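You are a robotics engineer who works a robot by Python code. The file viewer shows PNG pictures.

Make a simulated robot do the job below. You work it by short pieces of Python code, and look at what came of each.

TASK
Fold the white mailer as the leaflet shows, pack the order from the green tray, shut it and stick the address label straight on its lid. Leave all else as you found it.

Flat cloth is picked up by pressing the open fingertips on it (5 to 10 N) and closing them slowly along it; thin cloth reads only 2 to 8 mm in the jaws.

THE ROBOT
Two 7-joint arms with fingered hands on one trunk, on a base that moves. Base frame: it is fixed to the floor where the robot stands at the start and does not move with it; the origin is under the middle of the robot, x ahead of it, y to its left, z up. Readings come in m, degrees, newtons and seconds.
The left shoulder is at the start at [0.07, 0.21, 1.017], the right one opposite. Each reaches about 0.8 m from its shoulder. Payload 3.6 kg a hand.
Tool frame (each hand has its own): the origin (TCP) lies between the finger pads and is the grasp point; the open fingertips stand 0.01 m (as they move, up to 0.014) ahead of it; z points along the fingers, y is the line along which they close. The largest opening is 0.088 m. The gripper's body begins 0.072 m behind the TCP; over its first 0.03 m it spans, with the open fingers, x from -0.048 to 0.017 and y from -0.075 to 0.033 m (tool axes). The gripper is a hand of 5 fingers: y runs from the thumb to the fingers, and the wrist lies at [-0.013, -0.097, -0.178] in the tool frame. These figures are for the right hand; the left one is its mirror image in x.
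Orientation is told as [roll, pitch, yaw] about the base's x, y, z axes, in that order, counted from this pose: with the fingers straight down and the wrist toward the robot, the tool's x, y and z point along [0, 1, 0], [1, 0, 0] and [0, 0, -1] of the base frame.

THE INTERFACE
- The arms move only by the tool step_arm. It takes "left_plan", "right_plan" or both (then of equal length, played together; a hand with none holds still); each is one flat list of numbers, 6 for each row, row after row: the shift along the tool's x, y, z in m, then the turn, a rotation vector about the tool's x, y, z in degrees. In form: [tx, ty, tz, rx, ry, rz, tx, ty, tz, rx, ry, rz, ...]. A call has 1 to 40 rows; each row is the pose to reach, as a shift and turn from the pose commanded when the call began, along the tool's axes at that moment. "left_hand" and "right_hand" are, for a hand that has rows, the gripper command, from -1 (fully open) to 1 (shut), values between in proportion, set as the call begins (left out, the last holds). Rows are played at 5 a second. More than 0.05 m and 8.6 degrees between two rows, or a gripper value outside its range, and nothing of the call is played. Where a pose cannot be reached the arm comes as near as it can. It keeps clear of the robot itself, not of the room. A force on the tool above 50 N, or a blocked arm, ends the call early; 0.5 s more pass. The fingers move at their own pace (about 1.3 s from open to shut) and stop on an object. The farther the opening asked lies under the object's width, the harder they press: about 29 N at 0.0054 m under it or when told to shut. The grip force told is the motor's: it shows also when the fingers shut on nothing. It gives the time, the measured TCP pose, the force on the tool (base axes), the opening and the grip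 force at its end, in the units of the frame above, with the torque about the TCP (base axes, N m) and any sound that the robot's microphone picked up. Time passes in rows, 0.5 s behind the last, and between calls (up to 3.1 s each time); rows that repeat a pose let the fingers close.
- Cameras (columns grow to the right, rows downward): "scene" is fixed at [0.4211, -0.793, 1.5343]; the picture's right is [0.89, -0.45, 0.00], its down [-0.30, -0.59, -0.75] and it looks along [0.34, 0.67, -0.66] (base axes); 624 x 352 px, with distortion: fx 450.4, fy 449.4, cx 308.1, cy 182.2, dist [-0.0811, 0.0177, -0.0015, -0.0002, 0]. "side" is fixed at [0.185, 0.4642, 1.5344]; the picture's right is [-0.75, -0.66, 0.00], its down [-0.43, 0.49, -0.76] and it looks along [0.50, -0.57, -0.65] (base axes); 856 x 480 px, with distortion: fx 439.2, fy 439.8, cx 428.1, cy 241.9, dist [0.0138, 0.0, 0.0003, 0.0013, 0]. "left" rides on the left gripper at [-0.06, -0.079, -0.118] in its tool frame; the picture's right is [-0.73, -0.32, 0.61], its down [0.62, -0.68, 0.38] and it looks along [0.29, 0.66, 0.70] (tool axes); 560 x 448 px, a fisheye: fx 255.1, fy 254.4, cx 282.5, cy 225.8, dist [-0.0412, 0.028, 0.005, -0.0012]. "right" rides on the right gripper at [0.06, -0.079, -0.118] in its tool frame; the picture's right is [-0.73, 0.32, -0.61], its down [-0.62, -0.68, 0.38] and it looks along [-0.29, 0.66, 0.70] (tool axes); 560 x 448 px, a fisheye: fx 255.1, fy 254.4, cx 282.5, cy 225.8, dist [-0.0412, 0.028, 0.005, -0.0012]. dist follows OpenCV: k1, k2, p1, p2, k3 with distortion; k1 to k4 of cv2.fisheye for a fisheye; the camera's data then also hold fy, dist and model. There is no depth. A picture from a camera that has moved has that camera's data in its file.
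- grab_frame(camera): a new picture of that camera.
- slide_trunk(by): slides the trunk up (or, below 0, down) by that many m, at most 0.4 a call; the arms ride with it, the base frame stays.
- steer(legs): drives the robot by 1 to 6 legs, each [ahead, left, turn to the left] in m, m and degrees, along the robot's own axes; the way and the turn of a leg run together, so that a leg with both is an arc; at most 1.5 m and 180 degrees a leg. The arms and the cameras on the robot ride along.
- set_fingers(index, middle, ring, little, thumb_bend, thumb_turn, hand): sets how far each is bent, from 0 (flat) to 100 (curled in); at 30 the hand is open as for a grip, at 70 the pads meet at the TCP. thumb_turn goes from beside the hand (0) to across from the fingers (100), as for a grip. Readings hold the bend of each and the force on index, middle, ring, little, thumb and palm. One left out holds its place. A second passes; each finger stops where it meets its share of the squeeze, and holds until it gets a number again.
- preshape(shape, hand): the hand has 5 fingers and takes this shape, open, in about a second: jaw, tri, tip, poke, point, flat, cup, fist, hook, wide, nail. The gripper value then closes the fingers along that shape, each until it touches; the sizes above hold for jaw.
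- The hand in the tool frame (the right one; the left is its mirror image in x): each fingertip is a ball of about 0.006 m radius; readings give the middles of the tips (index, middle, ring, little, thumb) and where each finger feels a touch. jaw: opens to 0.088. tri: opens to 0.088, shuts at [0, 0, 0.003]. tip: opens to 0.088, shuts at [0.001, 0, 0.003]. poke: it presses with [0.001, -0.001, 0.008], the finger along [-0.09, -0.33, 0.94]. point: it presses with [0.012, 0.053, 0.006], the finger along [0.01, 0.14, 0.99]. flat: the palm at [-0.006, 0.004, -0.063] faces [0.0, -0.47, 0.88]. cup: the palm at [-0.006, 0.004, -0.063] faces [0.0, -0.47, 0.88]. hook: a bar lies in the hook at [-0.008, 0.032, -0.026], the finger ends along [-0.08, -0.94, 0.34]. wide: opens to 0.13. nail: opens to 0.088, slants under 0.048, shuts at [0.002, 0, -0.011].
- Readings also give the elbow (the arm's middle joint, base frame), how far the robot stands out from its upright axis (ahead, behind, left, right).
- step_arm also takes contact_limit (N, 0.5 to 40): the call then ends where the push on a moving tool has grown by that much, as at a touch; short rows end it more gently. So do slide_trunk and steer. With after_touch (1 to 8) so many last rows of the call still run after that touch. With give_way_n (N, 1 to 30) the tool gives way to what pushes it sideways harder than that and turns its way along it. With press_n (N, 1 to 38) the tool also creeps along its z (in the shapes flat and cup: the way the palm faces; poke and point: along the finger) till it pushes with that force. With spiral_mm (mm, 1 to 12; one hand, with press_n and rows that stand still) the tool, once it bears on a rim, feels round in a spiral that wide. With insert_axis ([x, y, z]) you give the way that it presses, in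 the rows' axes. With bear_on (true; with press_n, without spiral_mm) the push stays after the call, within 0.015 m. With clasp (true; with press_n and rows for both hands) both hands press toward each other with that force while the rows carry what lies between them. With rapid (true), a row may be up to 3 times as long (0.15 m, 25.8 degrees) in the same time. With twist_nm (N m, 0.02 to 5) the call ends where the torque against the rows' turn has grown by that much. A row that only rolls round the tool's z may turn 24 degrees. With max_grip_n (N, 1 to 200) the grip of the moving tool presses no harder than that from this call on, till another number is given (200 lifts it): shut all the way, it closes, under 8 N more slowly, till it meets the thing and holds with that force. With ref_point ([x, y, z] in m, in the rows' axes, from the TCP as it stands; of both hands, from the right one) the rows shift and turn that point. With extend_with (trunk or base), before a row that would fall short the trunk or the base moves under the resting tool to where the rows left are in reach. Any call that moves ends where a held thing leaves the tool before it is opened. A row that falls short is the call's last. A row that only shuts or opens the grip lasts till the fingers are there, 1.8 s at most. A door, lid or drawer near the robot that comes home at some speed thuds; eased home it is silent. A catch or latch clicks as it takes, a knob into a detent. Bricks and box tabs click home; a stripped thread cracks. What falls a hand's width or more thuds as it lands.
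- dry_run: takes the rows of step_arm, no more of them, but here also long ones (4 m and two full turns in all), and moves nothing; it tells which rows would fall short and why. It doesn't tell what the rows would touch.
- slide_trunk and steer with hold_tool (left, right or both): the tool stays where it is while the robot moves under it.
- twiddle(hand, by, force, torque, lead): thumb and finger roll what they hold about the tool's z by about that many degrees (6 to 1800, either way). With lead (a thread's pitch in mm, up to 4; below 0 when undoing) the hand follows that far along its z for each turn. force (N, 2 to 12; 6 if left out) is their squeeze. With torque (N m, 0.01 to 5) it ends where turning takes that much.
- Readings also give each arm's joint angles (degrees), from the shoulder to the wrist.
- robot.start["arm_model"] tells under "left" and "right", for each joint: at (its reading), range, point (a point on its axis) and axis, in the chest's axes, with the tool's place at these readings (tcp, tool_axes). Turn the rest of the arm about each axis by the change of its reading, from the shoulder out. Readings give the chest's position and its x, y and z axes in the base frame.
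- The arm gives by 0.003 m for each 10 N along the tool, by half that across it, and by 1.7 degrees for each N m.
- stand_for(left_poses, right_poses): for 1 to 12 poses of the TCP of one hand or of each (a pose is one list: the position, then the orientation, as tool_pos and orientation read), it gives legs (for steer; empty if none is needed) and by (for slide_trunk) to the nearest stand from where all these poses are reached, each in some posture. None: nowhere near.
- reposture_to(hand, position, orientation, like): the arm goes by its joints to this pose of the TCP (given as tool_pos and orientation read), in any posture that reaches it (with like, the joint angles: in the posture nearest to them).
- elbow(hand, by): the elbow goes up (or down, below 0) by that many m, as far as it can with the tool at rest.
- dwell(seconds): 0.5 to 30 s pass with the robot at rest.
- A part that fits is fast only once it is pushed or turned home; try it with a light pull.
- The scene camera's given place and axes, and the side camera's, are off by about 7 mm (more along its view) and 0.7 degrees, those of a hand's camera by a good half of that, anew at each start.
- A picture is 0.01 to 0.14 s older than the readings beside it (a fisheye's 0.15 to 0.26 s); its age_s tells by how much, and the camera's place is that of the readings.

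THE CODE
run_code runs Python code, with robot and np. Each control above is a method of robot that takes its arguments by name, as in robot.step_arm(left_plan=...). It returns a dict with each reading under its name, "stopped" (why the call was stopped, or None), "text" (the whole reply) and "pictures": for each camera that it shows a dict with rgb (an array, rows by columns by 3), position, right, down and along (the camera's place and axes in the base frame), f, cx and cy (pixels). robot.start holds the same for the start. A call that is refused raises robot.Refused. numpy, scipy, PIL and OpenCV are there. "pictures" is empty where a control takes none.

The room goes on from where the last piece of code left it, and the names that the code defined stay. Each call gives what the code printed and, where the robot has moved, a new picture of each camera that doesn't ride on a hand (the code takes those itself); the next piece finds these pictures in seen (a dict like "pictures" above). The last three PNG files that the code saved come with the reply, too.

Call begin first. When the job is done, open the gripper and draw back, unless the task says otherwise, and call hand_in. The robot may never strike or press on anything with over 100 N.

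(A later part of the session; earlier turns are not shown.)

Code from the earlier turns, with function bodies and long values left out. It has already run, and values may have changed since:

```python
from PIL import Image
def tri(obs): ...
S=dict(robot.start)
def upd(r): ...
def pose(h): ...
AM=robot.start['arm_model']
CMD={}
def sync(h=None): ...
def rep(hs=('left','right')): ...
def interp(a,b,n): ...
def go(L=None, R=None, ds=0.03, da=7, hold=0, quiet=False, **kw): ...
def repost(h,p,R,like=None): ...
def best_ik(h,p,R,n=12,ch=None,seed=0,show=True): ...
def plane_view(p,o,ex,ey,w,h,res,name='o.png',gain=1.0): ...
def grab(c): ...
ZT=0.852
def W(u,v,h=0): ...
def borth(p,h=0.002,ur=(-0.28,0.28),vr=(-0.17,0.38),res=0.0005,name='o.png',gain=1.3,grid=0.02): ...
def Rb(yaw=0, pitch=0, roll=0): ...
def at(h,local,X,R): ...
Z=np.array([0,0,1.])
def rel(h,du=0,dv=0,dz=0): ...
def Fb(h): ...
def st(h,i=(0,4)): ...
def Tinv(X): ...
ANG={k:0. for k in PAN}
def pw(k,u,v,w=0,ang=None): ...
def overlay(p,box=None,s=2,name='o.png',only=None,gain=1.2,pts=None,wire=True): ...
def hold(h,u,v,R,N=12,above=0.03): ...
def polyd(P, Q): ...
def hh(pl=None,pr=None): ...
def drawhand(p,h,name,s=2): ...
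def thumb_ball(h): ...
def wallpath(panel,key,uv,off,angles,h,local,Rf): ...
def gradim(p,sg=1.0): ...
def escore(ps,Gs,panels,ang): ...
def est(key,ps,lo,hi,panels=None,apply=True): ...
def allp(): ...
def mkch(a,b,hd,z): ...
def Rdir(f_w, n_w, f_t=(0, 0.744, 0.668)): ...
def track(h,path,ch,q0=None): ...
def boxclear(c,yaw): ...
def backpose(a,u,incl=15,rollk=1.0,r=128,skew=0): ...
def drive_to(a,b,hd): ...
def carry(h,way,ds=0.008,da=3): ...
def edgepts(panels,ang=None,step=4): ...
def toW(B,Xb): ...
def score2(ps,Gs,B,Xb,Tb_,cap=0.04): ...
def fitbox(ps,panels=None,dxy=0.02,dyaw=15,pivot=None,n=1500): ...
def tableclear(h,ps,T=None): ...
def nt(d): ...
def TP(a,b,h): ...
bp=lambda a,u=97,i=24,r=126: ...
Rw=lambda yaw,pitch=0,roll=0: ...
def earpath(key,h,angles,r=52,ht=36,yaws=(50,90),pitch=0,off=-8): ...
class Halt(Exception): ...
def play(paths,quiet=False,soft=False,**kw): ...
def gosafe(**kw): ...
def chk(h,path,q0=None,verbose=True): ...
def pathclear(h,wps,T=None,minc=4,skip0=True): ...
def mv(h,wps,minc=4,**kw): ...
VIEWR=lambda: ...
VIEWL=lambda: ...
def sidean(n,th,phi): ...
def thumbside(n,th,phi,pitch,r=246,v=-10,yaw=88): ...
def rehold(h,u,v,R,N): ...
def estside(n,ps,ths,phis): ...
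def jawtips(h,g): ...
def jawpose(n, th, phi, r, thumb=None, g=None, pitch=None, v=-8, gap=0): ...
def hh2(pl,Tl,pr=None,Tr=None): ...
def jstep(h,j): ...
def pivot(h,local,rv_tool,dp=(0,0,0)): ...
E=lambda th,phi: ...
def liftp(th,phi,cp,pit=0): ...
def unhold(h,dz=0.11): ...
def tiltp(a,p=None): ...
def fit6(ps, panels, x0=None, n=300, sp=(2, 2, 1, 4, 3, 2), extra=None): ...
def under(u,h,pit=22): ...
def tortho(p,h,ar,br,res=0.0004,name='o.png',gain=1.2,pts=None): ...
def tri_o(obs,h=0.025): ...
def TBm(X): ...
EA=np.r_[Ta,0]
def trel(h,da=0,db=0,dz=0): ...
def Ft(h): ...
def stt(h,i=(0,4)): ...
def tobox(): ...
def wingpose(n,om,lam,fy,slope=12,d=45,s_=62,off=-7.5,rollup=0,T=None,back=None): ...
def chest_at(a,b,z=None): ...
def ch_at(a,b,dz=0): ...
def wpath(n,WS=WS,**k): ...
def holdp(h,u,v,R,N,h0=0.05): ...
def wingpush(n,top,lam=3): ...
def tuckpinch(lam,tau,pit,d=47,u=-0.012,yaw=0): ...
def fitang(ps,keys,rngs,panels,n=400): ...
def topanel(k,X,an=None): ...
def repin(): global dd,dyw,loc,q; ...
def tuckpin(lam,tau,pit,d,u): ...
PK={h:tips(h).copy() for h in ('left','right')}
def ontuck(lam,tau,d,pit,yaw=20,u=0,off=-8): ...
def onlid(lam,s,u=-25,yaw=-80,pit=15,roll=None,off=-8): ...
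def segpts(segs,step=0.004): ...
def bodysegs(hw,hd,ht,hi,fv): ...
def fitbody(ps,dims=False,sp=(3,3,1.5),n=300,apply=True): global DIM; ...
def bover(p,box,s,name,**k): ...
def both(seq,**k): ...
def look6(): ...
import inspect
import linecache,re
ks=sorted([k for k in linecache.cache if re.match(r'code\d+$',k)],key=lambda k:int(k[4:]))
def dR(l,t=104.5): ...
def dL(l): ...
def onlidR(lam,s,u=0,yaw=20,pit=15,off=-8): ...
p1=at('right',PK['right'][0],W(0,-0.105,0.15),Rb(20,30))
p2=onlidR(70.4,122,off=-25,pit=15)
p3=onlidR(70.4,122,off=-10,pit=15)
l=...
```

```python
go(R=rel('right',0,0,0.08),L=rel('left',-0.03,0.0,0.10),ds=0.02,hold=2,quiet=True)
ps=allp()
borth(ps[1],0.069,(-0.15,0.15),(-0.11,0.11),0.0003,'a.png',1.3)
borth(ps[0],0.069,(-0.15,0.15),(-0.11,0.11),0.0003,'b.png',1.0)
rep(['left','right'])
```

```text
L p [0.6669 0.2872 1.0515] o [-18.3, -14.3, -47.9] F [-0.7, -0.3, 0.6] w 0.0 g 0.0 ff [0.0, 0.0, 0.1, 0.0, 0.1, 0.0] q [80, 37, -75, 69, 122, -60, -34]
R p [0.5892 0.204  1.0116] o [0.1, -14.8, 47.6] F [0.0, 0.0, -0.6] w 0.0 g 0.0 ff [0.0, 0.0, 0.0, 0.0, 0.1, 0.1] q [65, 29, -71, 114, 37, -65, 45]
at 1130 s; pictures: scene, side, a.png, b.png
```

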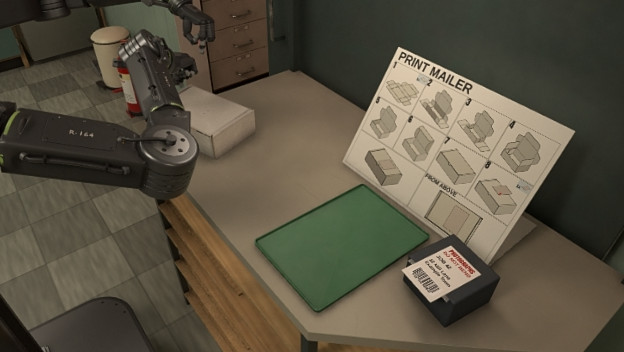

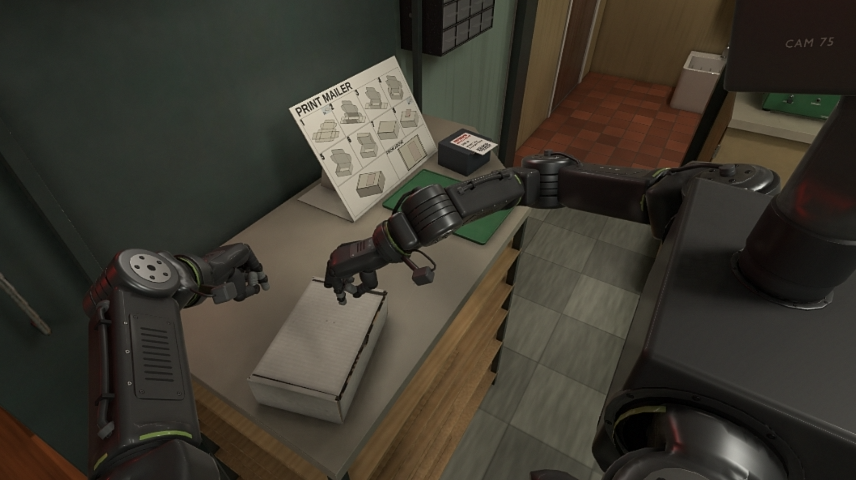

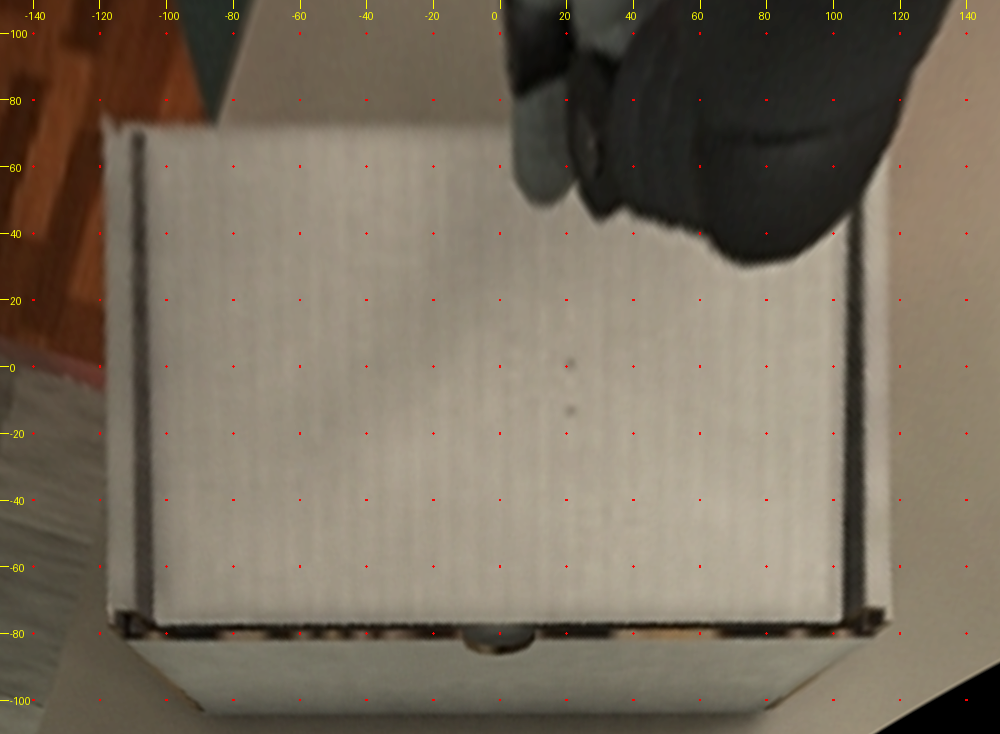

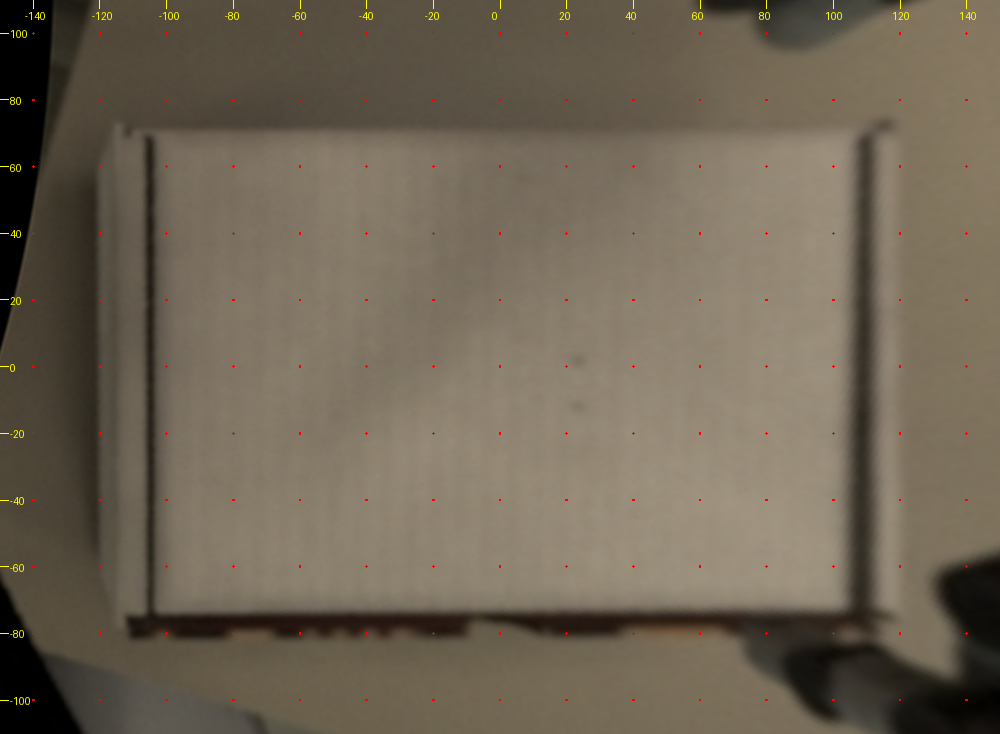

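```python
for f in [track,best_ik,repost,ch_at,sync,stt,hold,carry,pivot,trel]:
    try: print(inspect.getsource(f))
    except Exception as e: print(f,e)
print(AM['right']['range'],AM['left']['range'])
print(Tinv(pose('left')[0][:2]),Tinv(pose('right')[0][:2]),S['left_elbow'],S['right_elbow'])
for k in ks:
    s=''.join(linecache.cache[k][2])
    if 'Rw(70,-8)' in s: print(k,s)
```

```text
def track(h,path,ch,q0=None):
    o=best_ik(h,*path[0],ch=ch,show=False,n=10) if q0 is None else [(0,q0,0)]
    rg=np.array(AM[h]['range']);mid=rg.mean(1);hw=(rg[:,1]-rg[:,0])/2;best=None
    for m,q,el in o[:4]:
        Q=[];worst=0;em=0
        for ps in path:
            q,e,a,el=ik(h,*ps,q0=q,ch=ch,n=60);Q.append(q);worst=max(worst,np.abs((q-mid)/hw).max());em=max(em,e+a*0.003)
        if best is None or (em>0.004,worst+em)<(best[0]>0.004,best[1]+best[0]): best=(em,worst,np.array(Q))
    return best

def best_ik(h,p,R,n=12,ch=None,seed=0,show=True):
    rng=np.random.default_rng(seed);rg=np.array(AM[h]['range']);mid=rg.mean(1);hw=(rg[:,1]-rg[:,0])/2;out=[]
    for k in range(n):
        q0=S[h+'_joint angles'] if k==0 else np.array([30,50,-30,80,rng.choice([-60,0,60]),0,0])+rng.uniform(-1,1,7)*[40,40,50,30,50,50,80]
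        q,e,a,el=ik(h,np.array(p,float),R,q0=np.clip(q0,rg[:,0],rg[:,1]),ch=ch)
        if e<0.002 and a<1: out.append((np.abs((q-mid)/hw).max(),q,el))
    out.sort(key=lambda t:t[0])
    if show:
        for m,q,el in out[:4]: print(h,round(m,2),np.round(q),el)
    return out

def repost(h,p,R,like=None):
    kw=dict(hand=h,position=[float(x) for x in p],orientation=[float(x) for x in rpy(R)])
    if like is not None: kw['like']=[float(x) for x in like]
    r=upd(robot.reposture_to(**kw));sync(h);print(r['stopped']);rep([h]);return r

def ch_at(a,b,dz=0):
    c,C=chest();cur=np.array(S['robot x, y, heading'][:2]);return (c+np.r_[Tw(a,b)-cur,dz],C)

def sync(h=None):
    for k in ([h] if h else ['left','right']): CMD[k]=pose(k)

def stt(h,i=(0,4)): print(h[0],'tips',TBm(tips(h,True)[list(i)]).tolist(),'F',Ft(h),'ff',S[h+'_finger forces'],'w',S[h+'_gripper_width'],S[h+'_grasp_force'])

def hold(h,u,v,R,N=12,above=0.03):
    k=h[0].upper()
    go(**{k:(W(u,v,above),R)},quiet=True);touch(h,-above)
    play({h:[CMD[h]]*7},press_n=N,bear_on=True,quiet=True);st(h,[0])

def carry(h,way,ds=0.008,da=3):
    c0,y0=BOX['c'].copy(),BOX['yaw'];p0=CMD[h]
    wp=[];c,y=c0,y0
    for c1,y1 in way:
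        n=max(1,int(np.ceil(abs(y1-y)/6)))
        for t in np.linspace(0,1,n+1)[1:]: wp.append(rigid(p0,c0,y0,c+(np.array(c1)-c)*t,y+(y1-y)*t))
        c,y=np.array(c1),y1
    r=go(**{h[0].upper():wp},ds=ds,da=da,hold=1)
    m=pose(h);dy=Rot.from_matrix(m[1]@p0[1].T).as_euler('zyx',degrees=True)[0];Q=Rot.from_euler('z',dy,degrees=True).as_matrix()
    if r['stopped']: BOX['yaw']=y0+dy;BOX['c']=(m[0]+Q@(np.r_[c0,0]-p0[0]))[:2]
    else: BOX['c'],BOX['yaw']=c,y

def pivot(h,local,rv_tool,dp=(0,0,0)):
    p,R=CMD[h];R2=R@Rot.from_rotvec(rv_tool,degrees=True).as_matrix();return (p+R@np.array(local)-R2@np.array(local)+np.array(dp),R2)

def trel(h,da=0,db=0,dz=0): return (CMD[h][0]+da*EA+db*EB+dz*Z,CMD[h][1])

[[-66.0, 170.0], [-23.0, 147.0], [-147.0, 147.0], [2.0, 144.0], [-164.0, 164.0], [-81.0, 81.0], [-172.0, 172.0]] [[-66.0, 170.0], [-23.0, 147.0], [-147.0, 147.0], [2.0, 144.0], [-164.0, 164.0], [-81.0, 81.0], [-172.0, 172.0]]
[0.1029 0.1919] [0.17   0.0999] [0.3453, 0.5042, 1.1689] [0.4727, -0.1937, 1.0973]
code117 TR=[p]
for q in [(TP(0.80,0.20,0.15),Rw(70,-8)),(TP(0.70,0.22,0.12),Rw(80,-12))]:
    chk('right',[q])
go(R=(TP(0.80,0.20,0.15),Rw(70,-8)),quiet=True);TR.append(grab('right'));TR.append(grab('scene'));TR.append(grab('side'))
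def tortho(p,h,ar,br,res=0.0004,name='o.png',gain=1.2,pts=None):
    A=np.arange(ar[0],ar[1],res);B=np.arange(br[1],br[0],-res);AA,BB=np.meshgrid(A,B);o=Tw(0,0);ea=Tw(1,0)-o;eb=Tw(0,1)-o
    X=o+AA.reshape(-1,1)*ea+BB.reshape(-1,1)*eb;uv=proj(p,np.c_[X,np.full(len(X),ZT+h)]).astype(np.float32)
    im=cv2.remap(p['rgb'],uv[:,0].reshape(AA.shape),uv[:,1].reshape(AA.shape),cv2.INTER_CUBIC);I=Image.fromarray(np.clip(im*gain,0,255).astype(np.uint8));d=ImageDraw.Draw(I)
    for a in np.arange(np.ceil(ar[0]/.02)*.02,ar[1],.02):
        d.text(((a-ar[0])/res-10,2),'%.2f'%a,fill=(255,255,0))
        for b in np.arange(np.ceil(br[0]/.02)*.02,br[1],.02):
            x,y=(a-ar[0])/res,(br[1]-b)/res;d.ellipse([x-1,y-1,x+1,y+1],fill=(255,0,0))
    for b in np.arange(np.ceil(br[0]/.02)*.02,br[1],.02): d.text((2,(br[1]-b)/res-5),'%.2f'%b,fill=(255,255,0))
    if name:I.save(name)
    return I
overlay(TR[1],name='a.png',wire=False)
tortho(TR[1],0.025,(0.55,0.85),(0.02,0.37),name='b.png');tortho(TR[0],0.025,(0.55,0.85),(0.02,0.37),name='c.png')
at 1130 s; pictures: none, as the robot has not moved
```

```python
pL=(TP(0.02,0.05,0.27),Rw(-30,10));pR=(TP(0.36,0.05,0.24),Rw(20,10))
pathL=interp(CMD['left'],pL,8);pathR=interp(CMD['right'],pR,8)
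chk('left',pathL[1::2]);chk('right',pathR[1::2])
go(R=[rel('right',0,0,0.05),pR],quiet=True)
go(L=[rel('left',0,0,0.05),pL],quiet=True);rep(['left','right'])
drive_to(0.60,-0.45,10.9)
```

```text
([78, 47, -71, 89, 106, -55, -14], np.float64(0.0), 26)
    ([82, 57, -73, 106, 94, -52, 5], np.float64(0.0), 28)
    ([88, 65, -76, 119, 83, -54, 22], np.float64(0.0), 24)
    ([96, 71, -80, 130, 75, -60, 36], np.float64(0.0), 13)
    ([81, 40, -85, 121, 43, -61, 58], np.float64(0.0), 20)
    ([90, 48, -90, 127, 48, -61, 62], np.float64(0.0), 17)
    ([95, 57, -91, 131, 54, -62, 61], np.float64(0.0), 12)
    ([99, 65, -90, 134, 60, -63, 57], np.float64(0.0), 9)
L p [0.5141 0.3423 1.1173] o [-0.4, -10.2, -19.0] F [-0.5, 0.8, -1.5] w 0.0 g 0.1 ff [0.0, 0.0, 0.0, 0.0, 0.0, 0.0] q [98, 72, -85, 130, 75, -58, 36]
R p [0.5744 0.0104 1.0906] o [0.0, -9.8, 30.9] F [0.6, -0.8, -0.1] w 0.0 g 0.0 ff [0.1, 0.1, 0.0, 0.0, 0.0, 0.1] q [76, 62, -66, 134, 58, -73, 52]
None [0.1279, -0.3256, 10.7] [ 0.6028 -0.4533]
at 1138 s; pictures: scene, side
```

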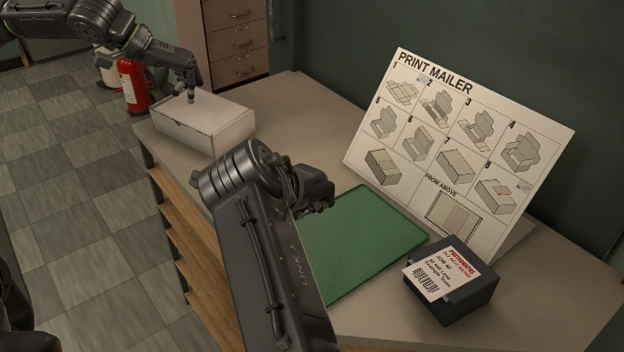

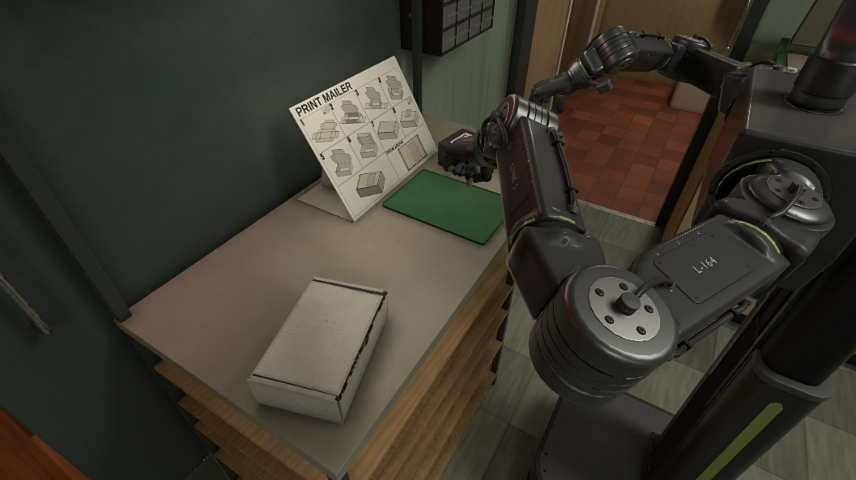

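```python
print(S['right_elbow'],S['left_elbow'],S['stands out ahead, behind, left, right'] if 'stands out ahead, behind, left, right' in S else [k for k in S if 'stand' in k])
LV=[]
views=[(TP(0.80,0.14,0.20),Rw(10,0)),(TP(0.93,0.20,0.19),Rw(10,-5))]
for q in views: chk('right',[q])
for q in views:
    go(R=q,hold=2,quiet=True);LV.append(grab('right'))
rep(['right'])
overlay(LV[0],name='a.png',wire=False);overlay(LV[1],name='b.png',wire=False)
tortho(LV[1],0.075,(0.78,1.0),(0.10,0.36),0.00025,'c.png',1.1)
```

```text
[0.4465, -0.7431, 1.1829] [0.2302, 0.1939, 1.2312] ['stands out']
    ([93, 50, -91, 99, 67, -63, 45], np.float64(0.0), 17)
    ([88, 49, -84, 68, 82, -63, 10], np.float64(0.0), 18)
R p [ 0.8313 -0.5229  1.0417] o [0.2, 5.1, 21.0] F [0.5, -0.1, 0.1] w 0.0 g 0.0 ff [0.0, 0.0, 0.0, 0.0, 0.1, 0.1] q [81, 48, -70, 70, 74, -68, 10]
at 1142 s; pictures: scene, side, a.png, b.png, c.png
```

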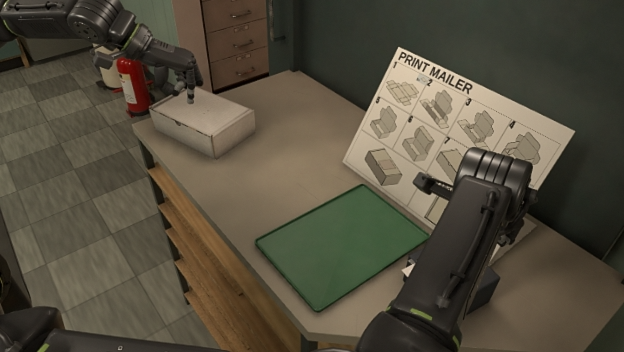

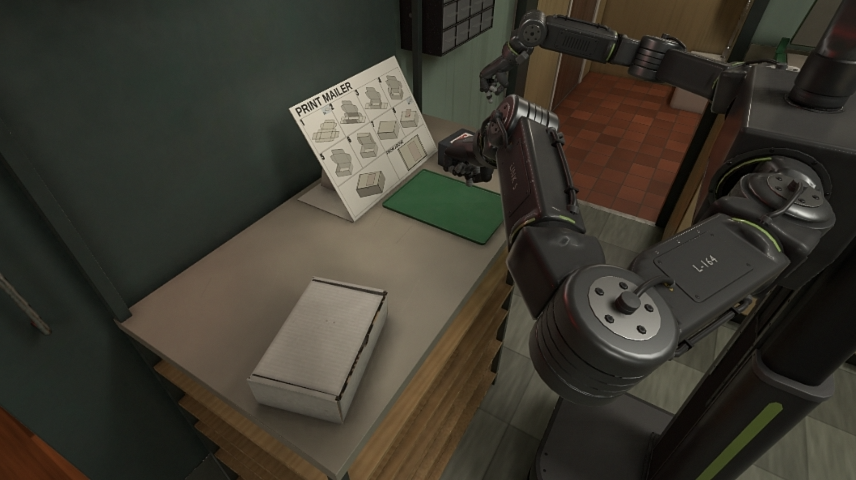

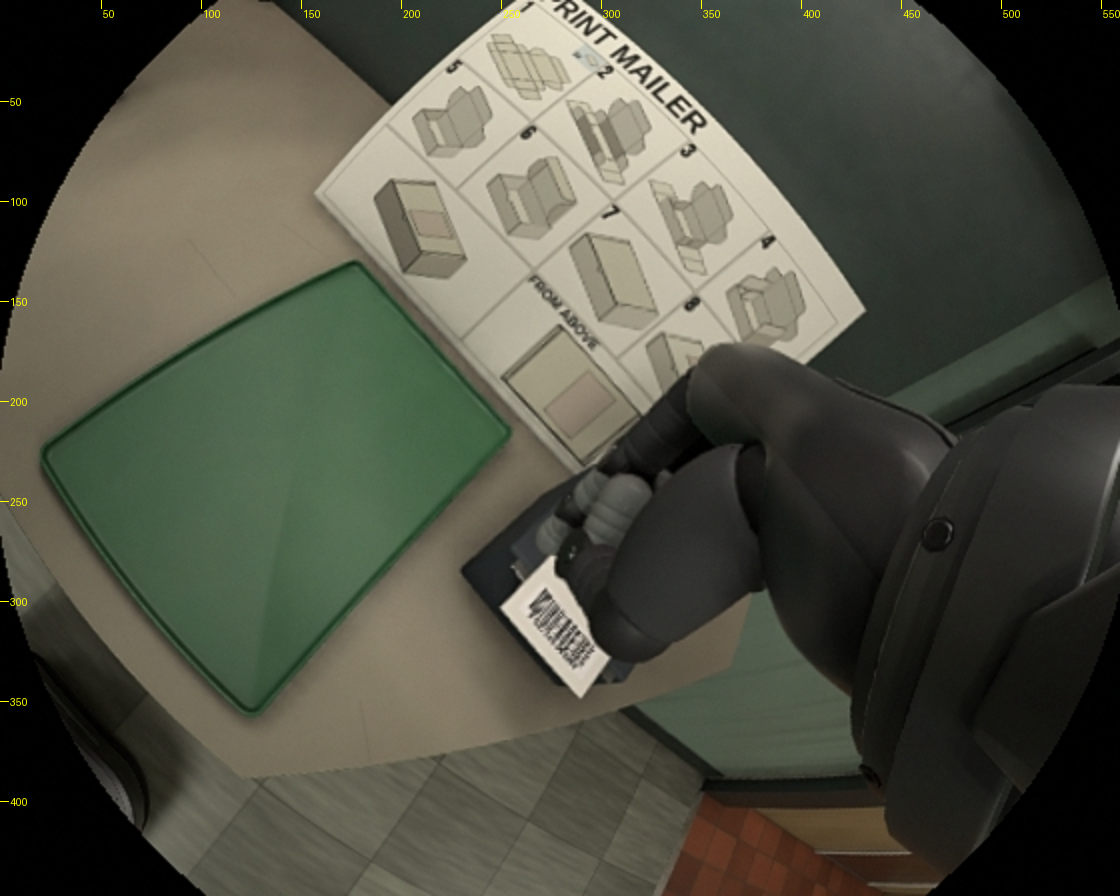

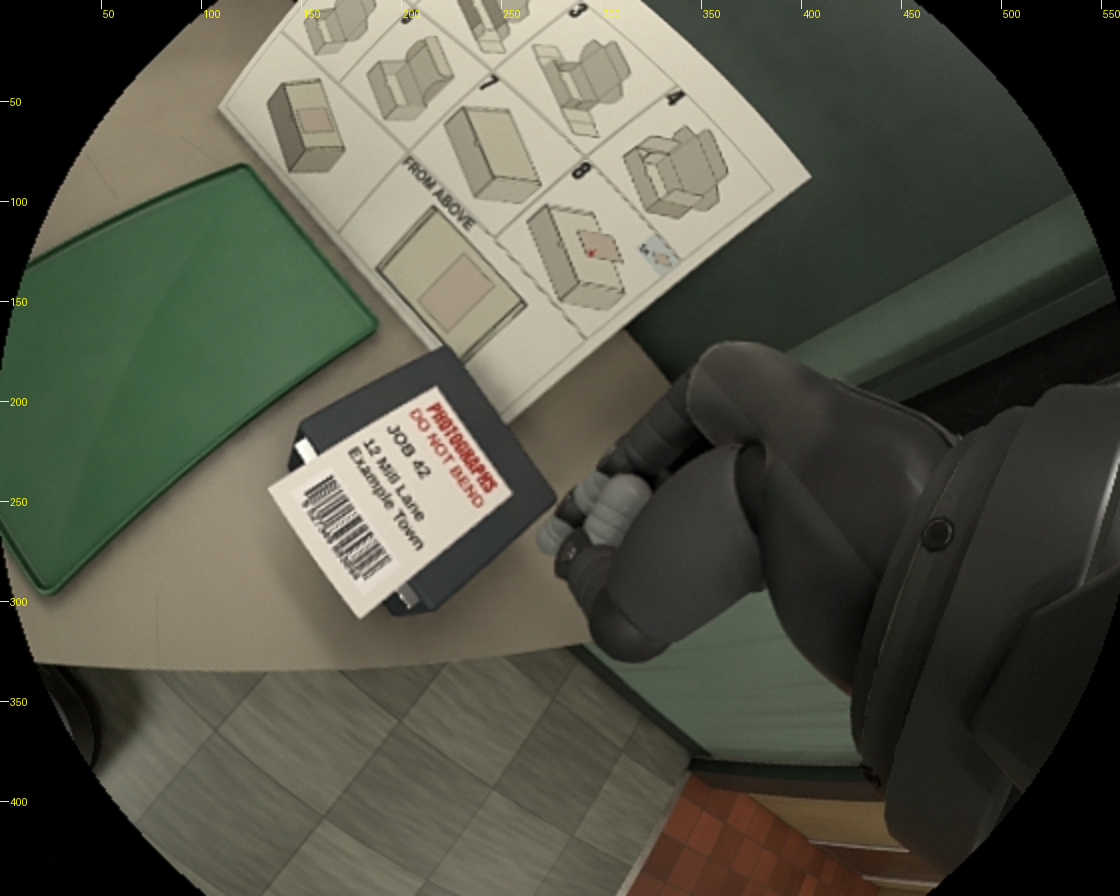

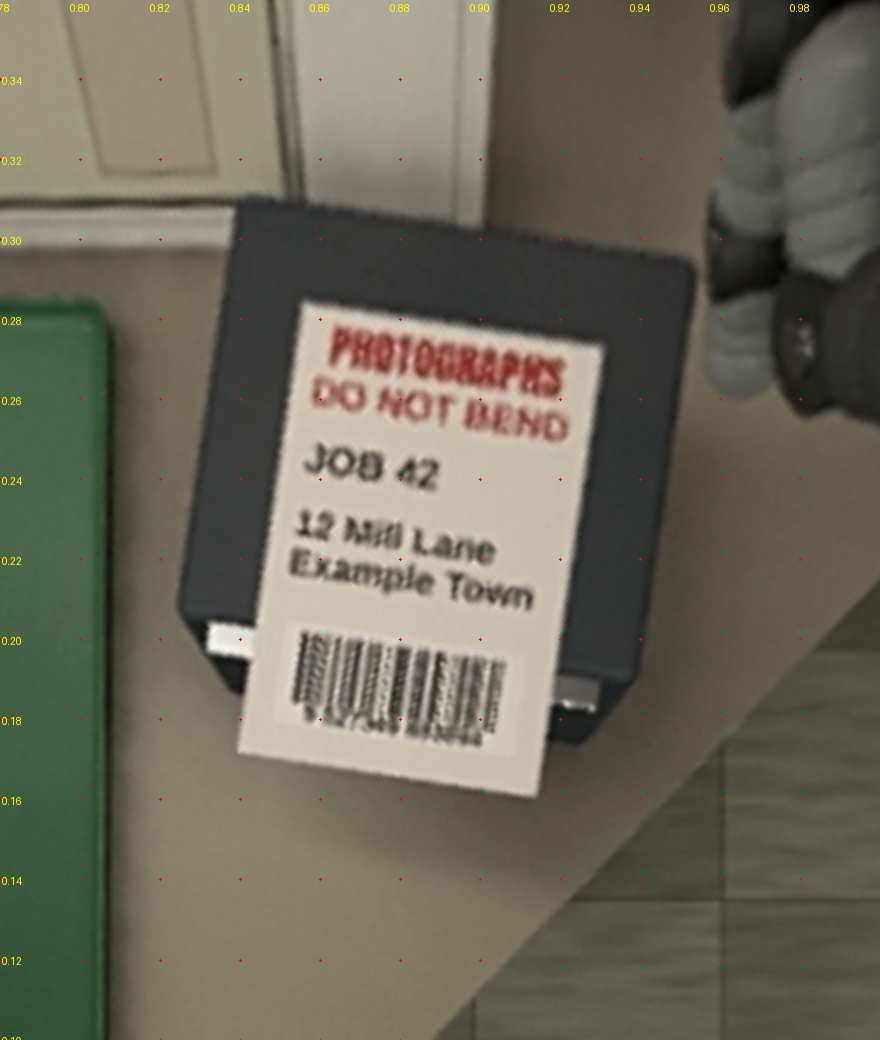

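```python
views=[(TP(0.98,0.27,0.17),Rw(5,-15)),(TP(0.95,0.14,0.15),Rw(10,15))]
for q in views: chk('right',[q])
for q in views:
    go(R=q,hold=2,quiet=True);LV.append(grab('right'))
rep(['right'])
overlay(LV[2],name='a.png',wire=False);overlay(LV[3],name='b.png',wire=False)
I=Image.fromarray(LV[1]['rgb']).crop((170,60,370,200)).resize((1200,840),Image.BICUBIC).rotate(42,Image.BICUBIC,expand=True);I.save('c.png')
```

```text
([90, 18, -70, 2, 78, -67, -22], np.float64(24.8), 0)
    ([62, 71, -66, 100, 60, -39, 27], np.float64(0.0), 41)
>> right hand out of reach, approached as far as the arm can: row 3 (row 3: the arm is stretched; short by 0.026 m and 3.0 degrees)
R p [ 0.8874 -0.547   1.0283] o [0.0, 12.2, 17.3] F [0.3, -0.3, -1.0] w 0.0 g 0.0 ff [0.0, 0.0, 0.0, 0.0, 0.0, 0.1] q [88, 24, -69, 18, 77, -70, -15]
Traceback (most recent call last):
  File "code187", line 4, in <module>
    go(R=q,hold=2,quiet=True);LV.append(grab('right'))
    ~~^^^^^^^^^^^^^^^^^^^^^^^
  File "code7", line 61, in go
    return play(paths,quiet=quiet,**kw)
  File "code64", line 22, in play
    if bad and not soft: raise Halt(bad)
                         ^^^^^^^^^^^^^^^
Halt: out of reach
at 1143 s; pictures: scene, side
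```

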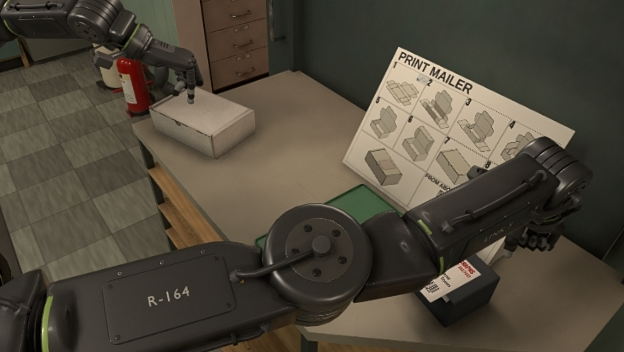

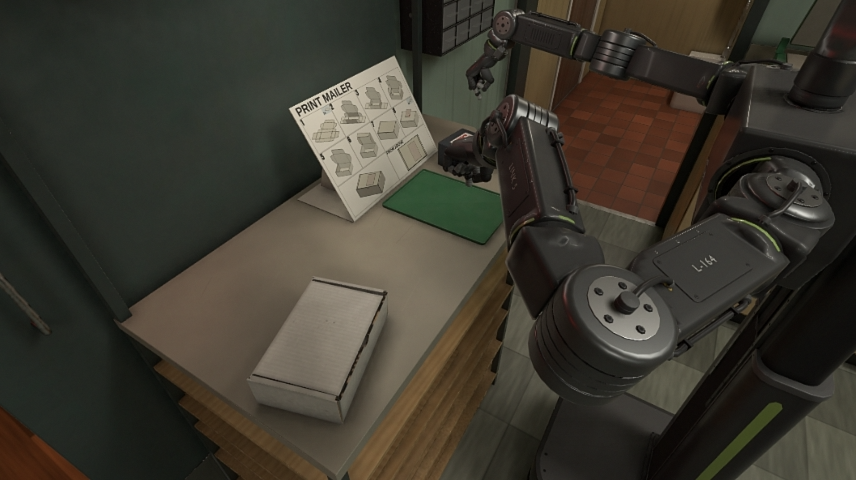

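```python
LV.append(grab('right'))
go(R=[(TP(0.95,0.16,0.18),Rw(10,5)),views[1]],hold=2,quiet=True);LV.append(grab('right'))
rep(['right'])
overlay(LV[2],name='a.png',wire=False);overlay(LV[3],name='b.png',wire=False)
I=Image.fromarray(LV[2]['rgb']).resize((560*3,448*3),Image.BICUBIC).rotate(42,Image.BICUBIC,expand=False);I.crop((200,0,1300,900)).save('c.png')
```

```text
R p [ 0.7772 -0.5562  1.0022] o [0.1, -15.2, 21.0] F [-0.2, -0.4, 0.3] w 0.0 g 0.1 ff [0.0, 0.1, 0.0, 0.0, 0.0, 0.0] q [63, 72, -68, 100, 59, -38, 28]
at 1145 s; pictures: scene, side, a.png, b.png, c.png
```

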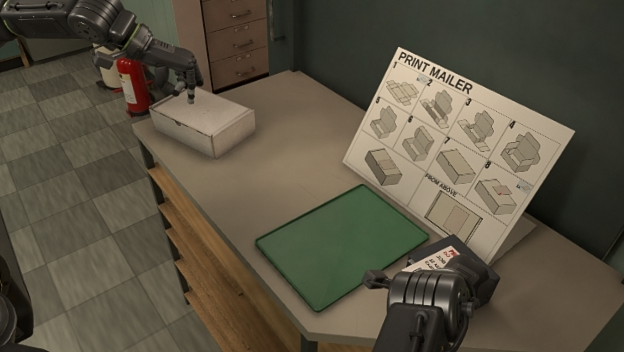

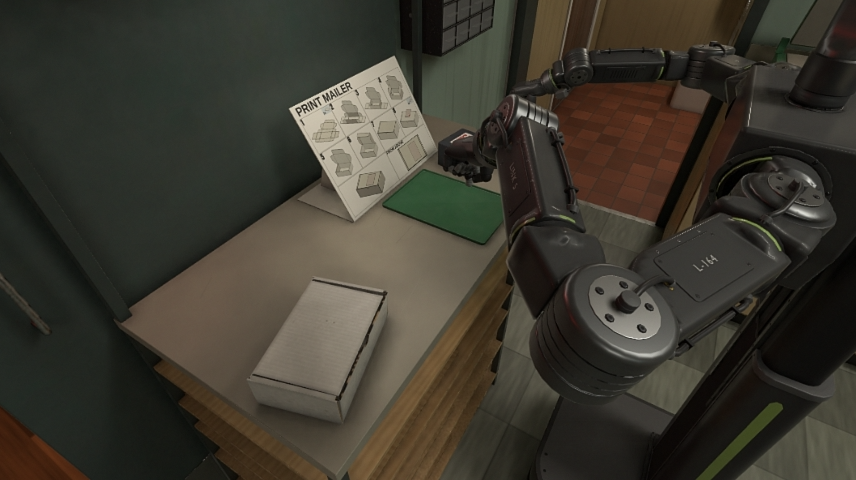

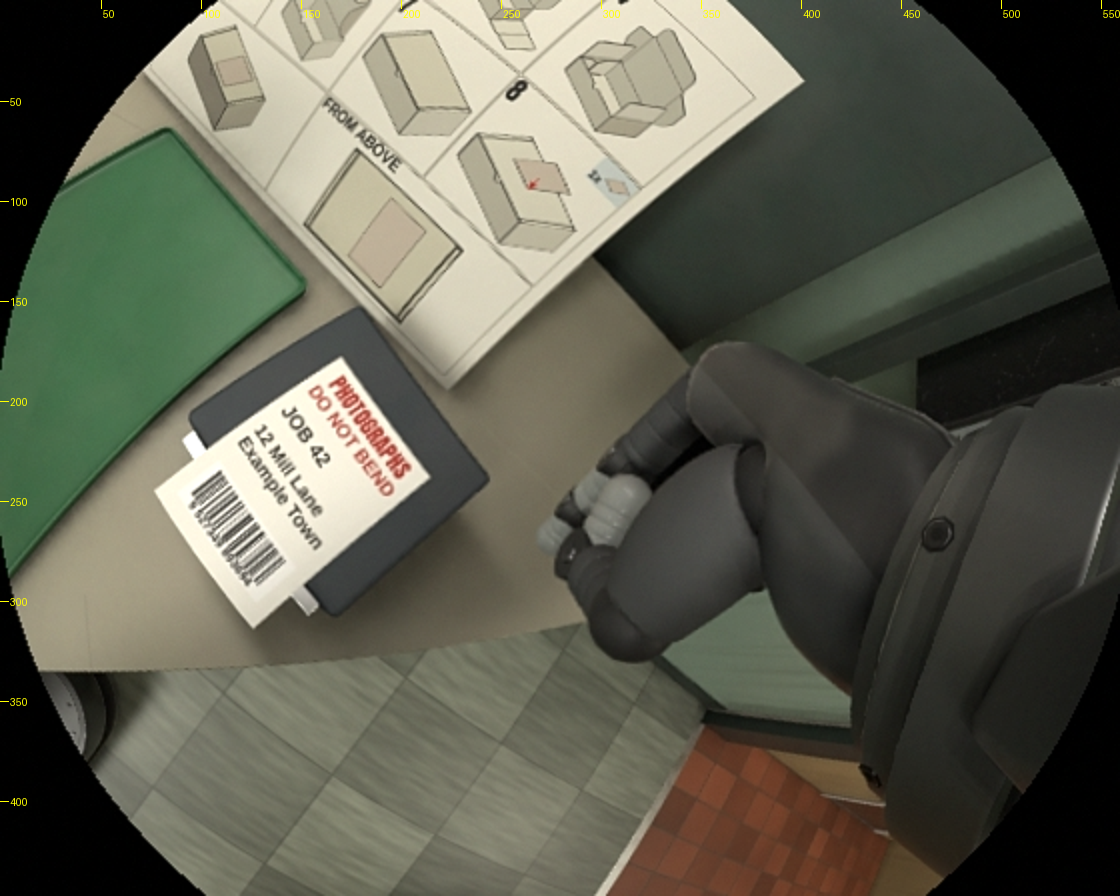

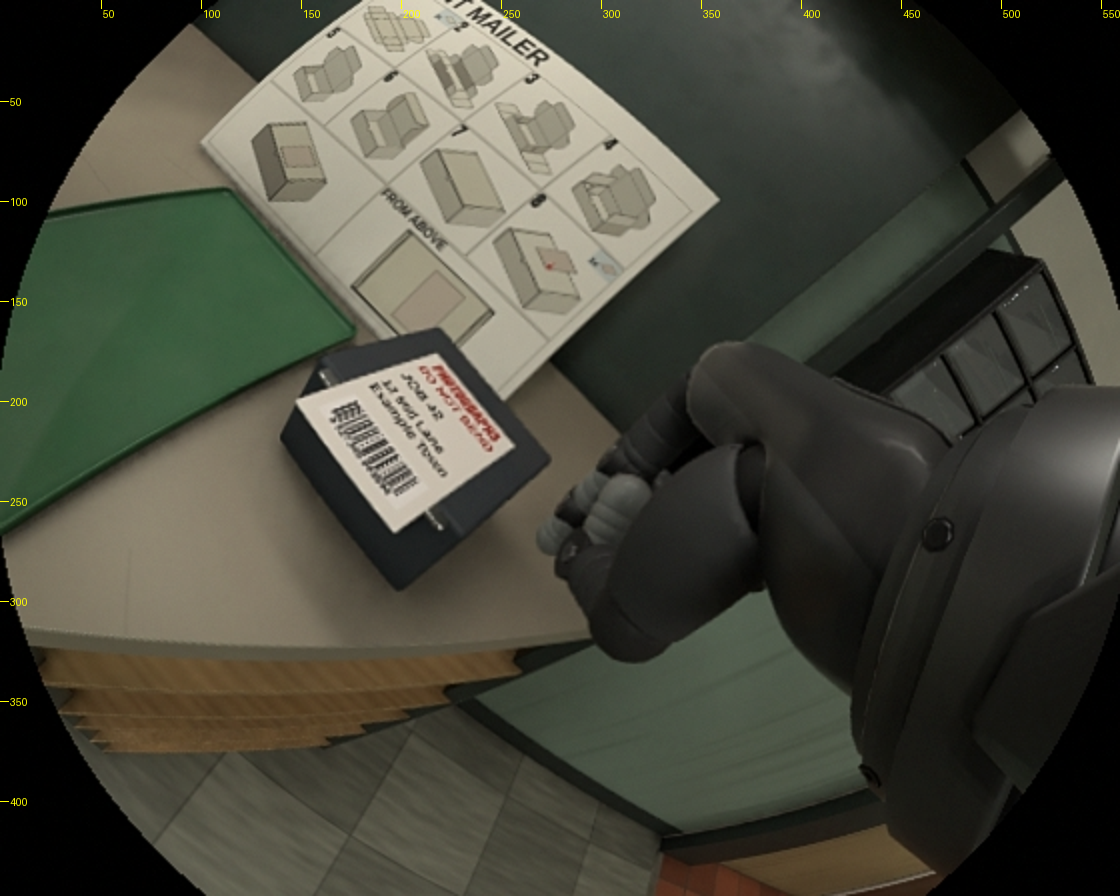

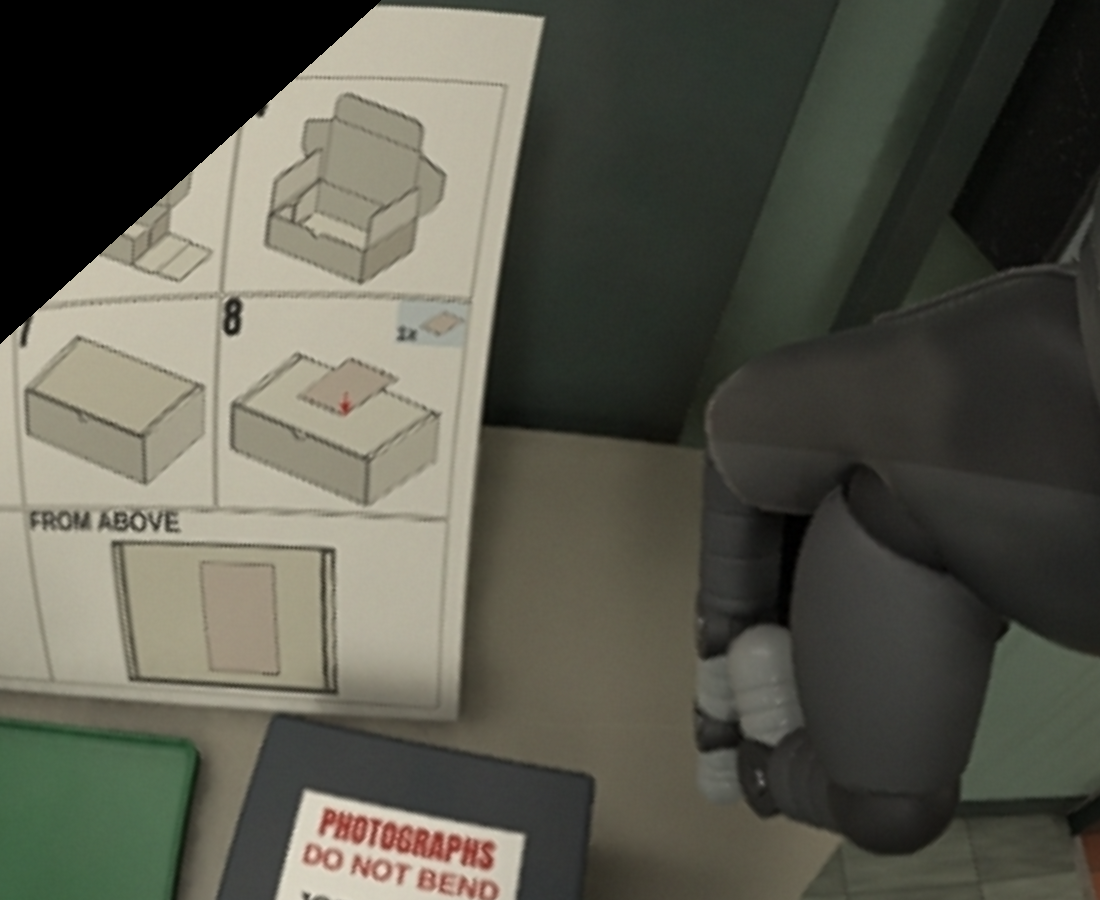

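```python
def t3(obs):
    X,e=tri([(p,np.array(uv)/2-0.25) for p,uv in obs]);return np.round(np.r_[Tinv(X[:2]),X[2]-ZT]*1000,1),np.round(np.abs(e).max(),1),X
LBL={}
for n,o in dict(FL=[(1,(436,387)),(2,(342,357)),(3,(437,353))],FR=[(1,(512,490)),(2,(430,478)),(3,(516,446))],NR=[(0,(581,697)),(1,(360,618)),(2,(255,628)),(3,(395,532))],NL=[(0,(500,607)),(1,(268,489)),(2,(155,490)),(3,(296,402))],
   dFL=[(1,(447,346)),(2,(358,307)),(3,(438,327))],dFR=[(1,(557,497)),(2,(490,479)),(3,(552,460))],barR=[(1,(407,607)),(2,(308,614)),(3,(441,529))],barL=[(1,(293,446)),(2,(183,441)),(3,(321,371))],
   botL=[(0,(462,571)),(3,(281,439))]).items():
    r=t3([(LV[i],uv) for i,uv in o]);LBL[n]=r[2];print(n,r[:2])
print(np.linalg.norm(LBL['FL']-LBL['FR']),np.linalg.norm(LBL['NL']-LBL['NR']),np.linalg.norm(LBL['FL']-LBL['NL']),np.linalg.norm(LBL['FR']-LBL['NR']))
# leaflet plane
c1=t3([(LV[0],(314,192)),(LV[1],(218,107)),(LV[3],(200,143))]);c2=t3([(LV[0],(866,311)),(LV[1],(812,177)),(LV[2],(804,82)),(LV[3],(720,200))])
c3=t3([(LV[1],(524,303)),(LV[2],(463,251)),(LV[3],(495,314))]);c4=t3([(LV[0],(502,375)),(LV[1],(375,269)),(LV[2],(304,222)),(LV[3],(354,286))]);c5=t3([(LV[0],(560,324)),(LV[1],(432,206)),(LV[2],(358,149)),(LV[3],(409,229))])
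for c in (c1,c2,c3,c4,c5): print(c[:2])
PP=np.array([c[2] for c in (c1,c2,c3,c4,c5)]);cc=PP.mean(0);nn=np.linalg.svd(PP-cc)[2][2];ex=np.cross(Z,nn);ex/=np.linalg.norm(ex);ex*=np.sign(ex@EA);ey=np.cross(nn,ex);ey*=-np.sign(ey[2])
o_=c5[2]-nn*((c5[2]-cc)@nn)
plane_view(LV[2],o_-0.02*ex-0.02*ey,ex,ey,0.17,0.125,0.00015,'a.png',1.2)
plane_view(LV[0],o_-0.24*ex-0.03*ey,ex,ey,0.39,0.14,0.0003,'b.png',1.2)
```

```text
FL (array([855.8, 284.9,  74.2]), np.float64(0.5))
FR (array([930.1, 273.8,  74.9]), np.float64(1.0))
NR (array([914.1, 162.1,  74.1]), np.float64(0.6))
NL (array([839.2, 173.1,  73.2]), np.float64(0.9))
dFL (array([839.4, 312.2,  72.1]), np.float64(0.5))
dFR (array([954.5, 297.3,  71.1]), np.float64(0.4))
barR (array([928.4, 183.7,  72. ]), np.float64(0.6))
barL (array([831.7, 197.9,  73.6]), np.float64(0.9))
botL (array([825.2, 209.3,   0.5]), np.float64(0.9))
0.07516963620062178 0.07566304790706155 0.11302779327321662 0.11287482148102876
(array([485.5, 352. ,   3.2]), np.float64(1.0))
(array([904.6, 495.2, 264.2]), np.float64(0.9))
(array([848.4, 391.1,  71.5]), np.float64(0.7))
(array([744.4, 356.4,  16.3]), np.float64(1.2))
(array([744.6, 389.2,  73.4]), np.float64(0.8))
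at 1145 s; pictures: a.png, b.png
```

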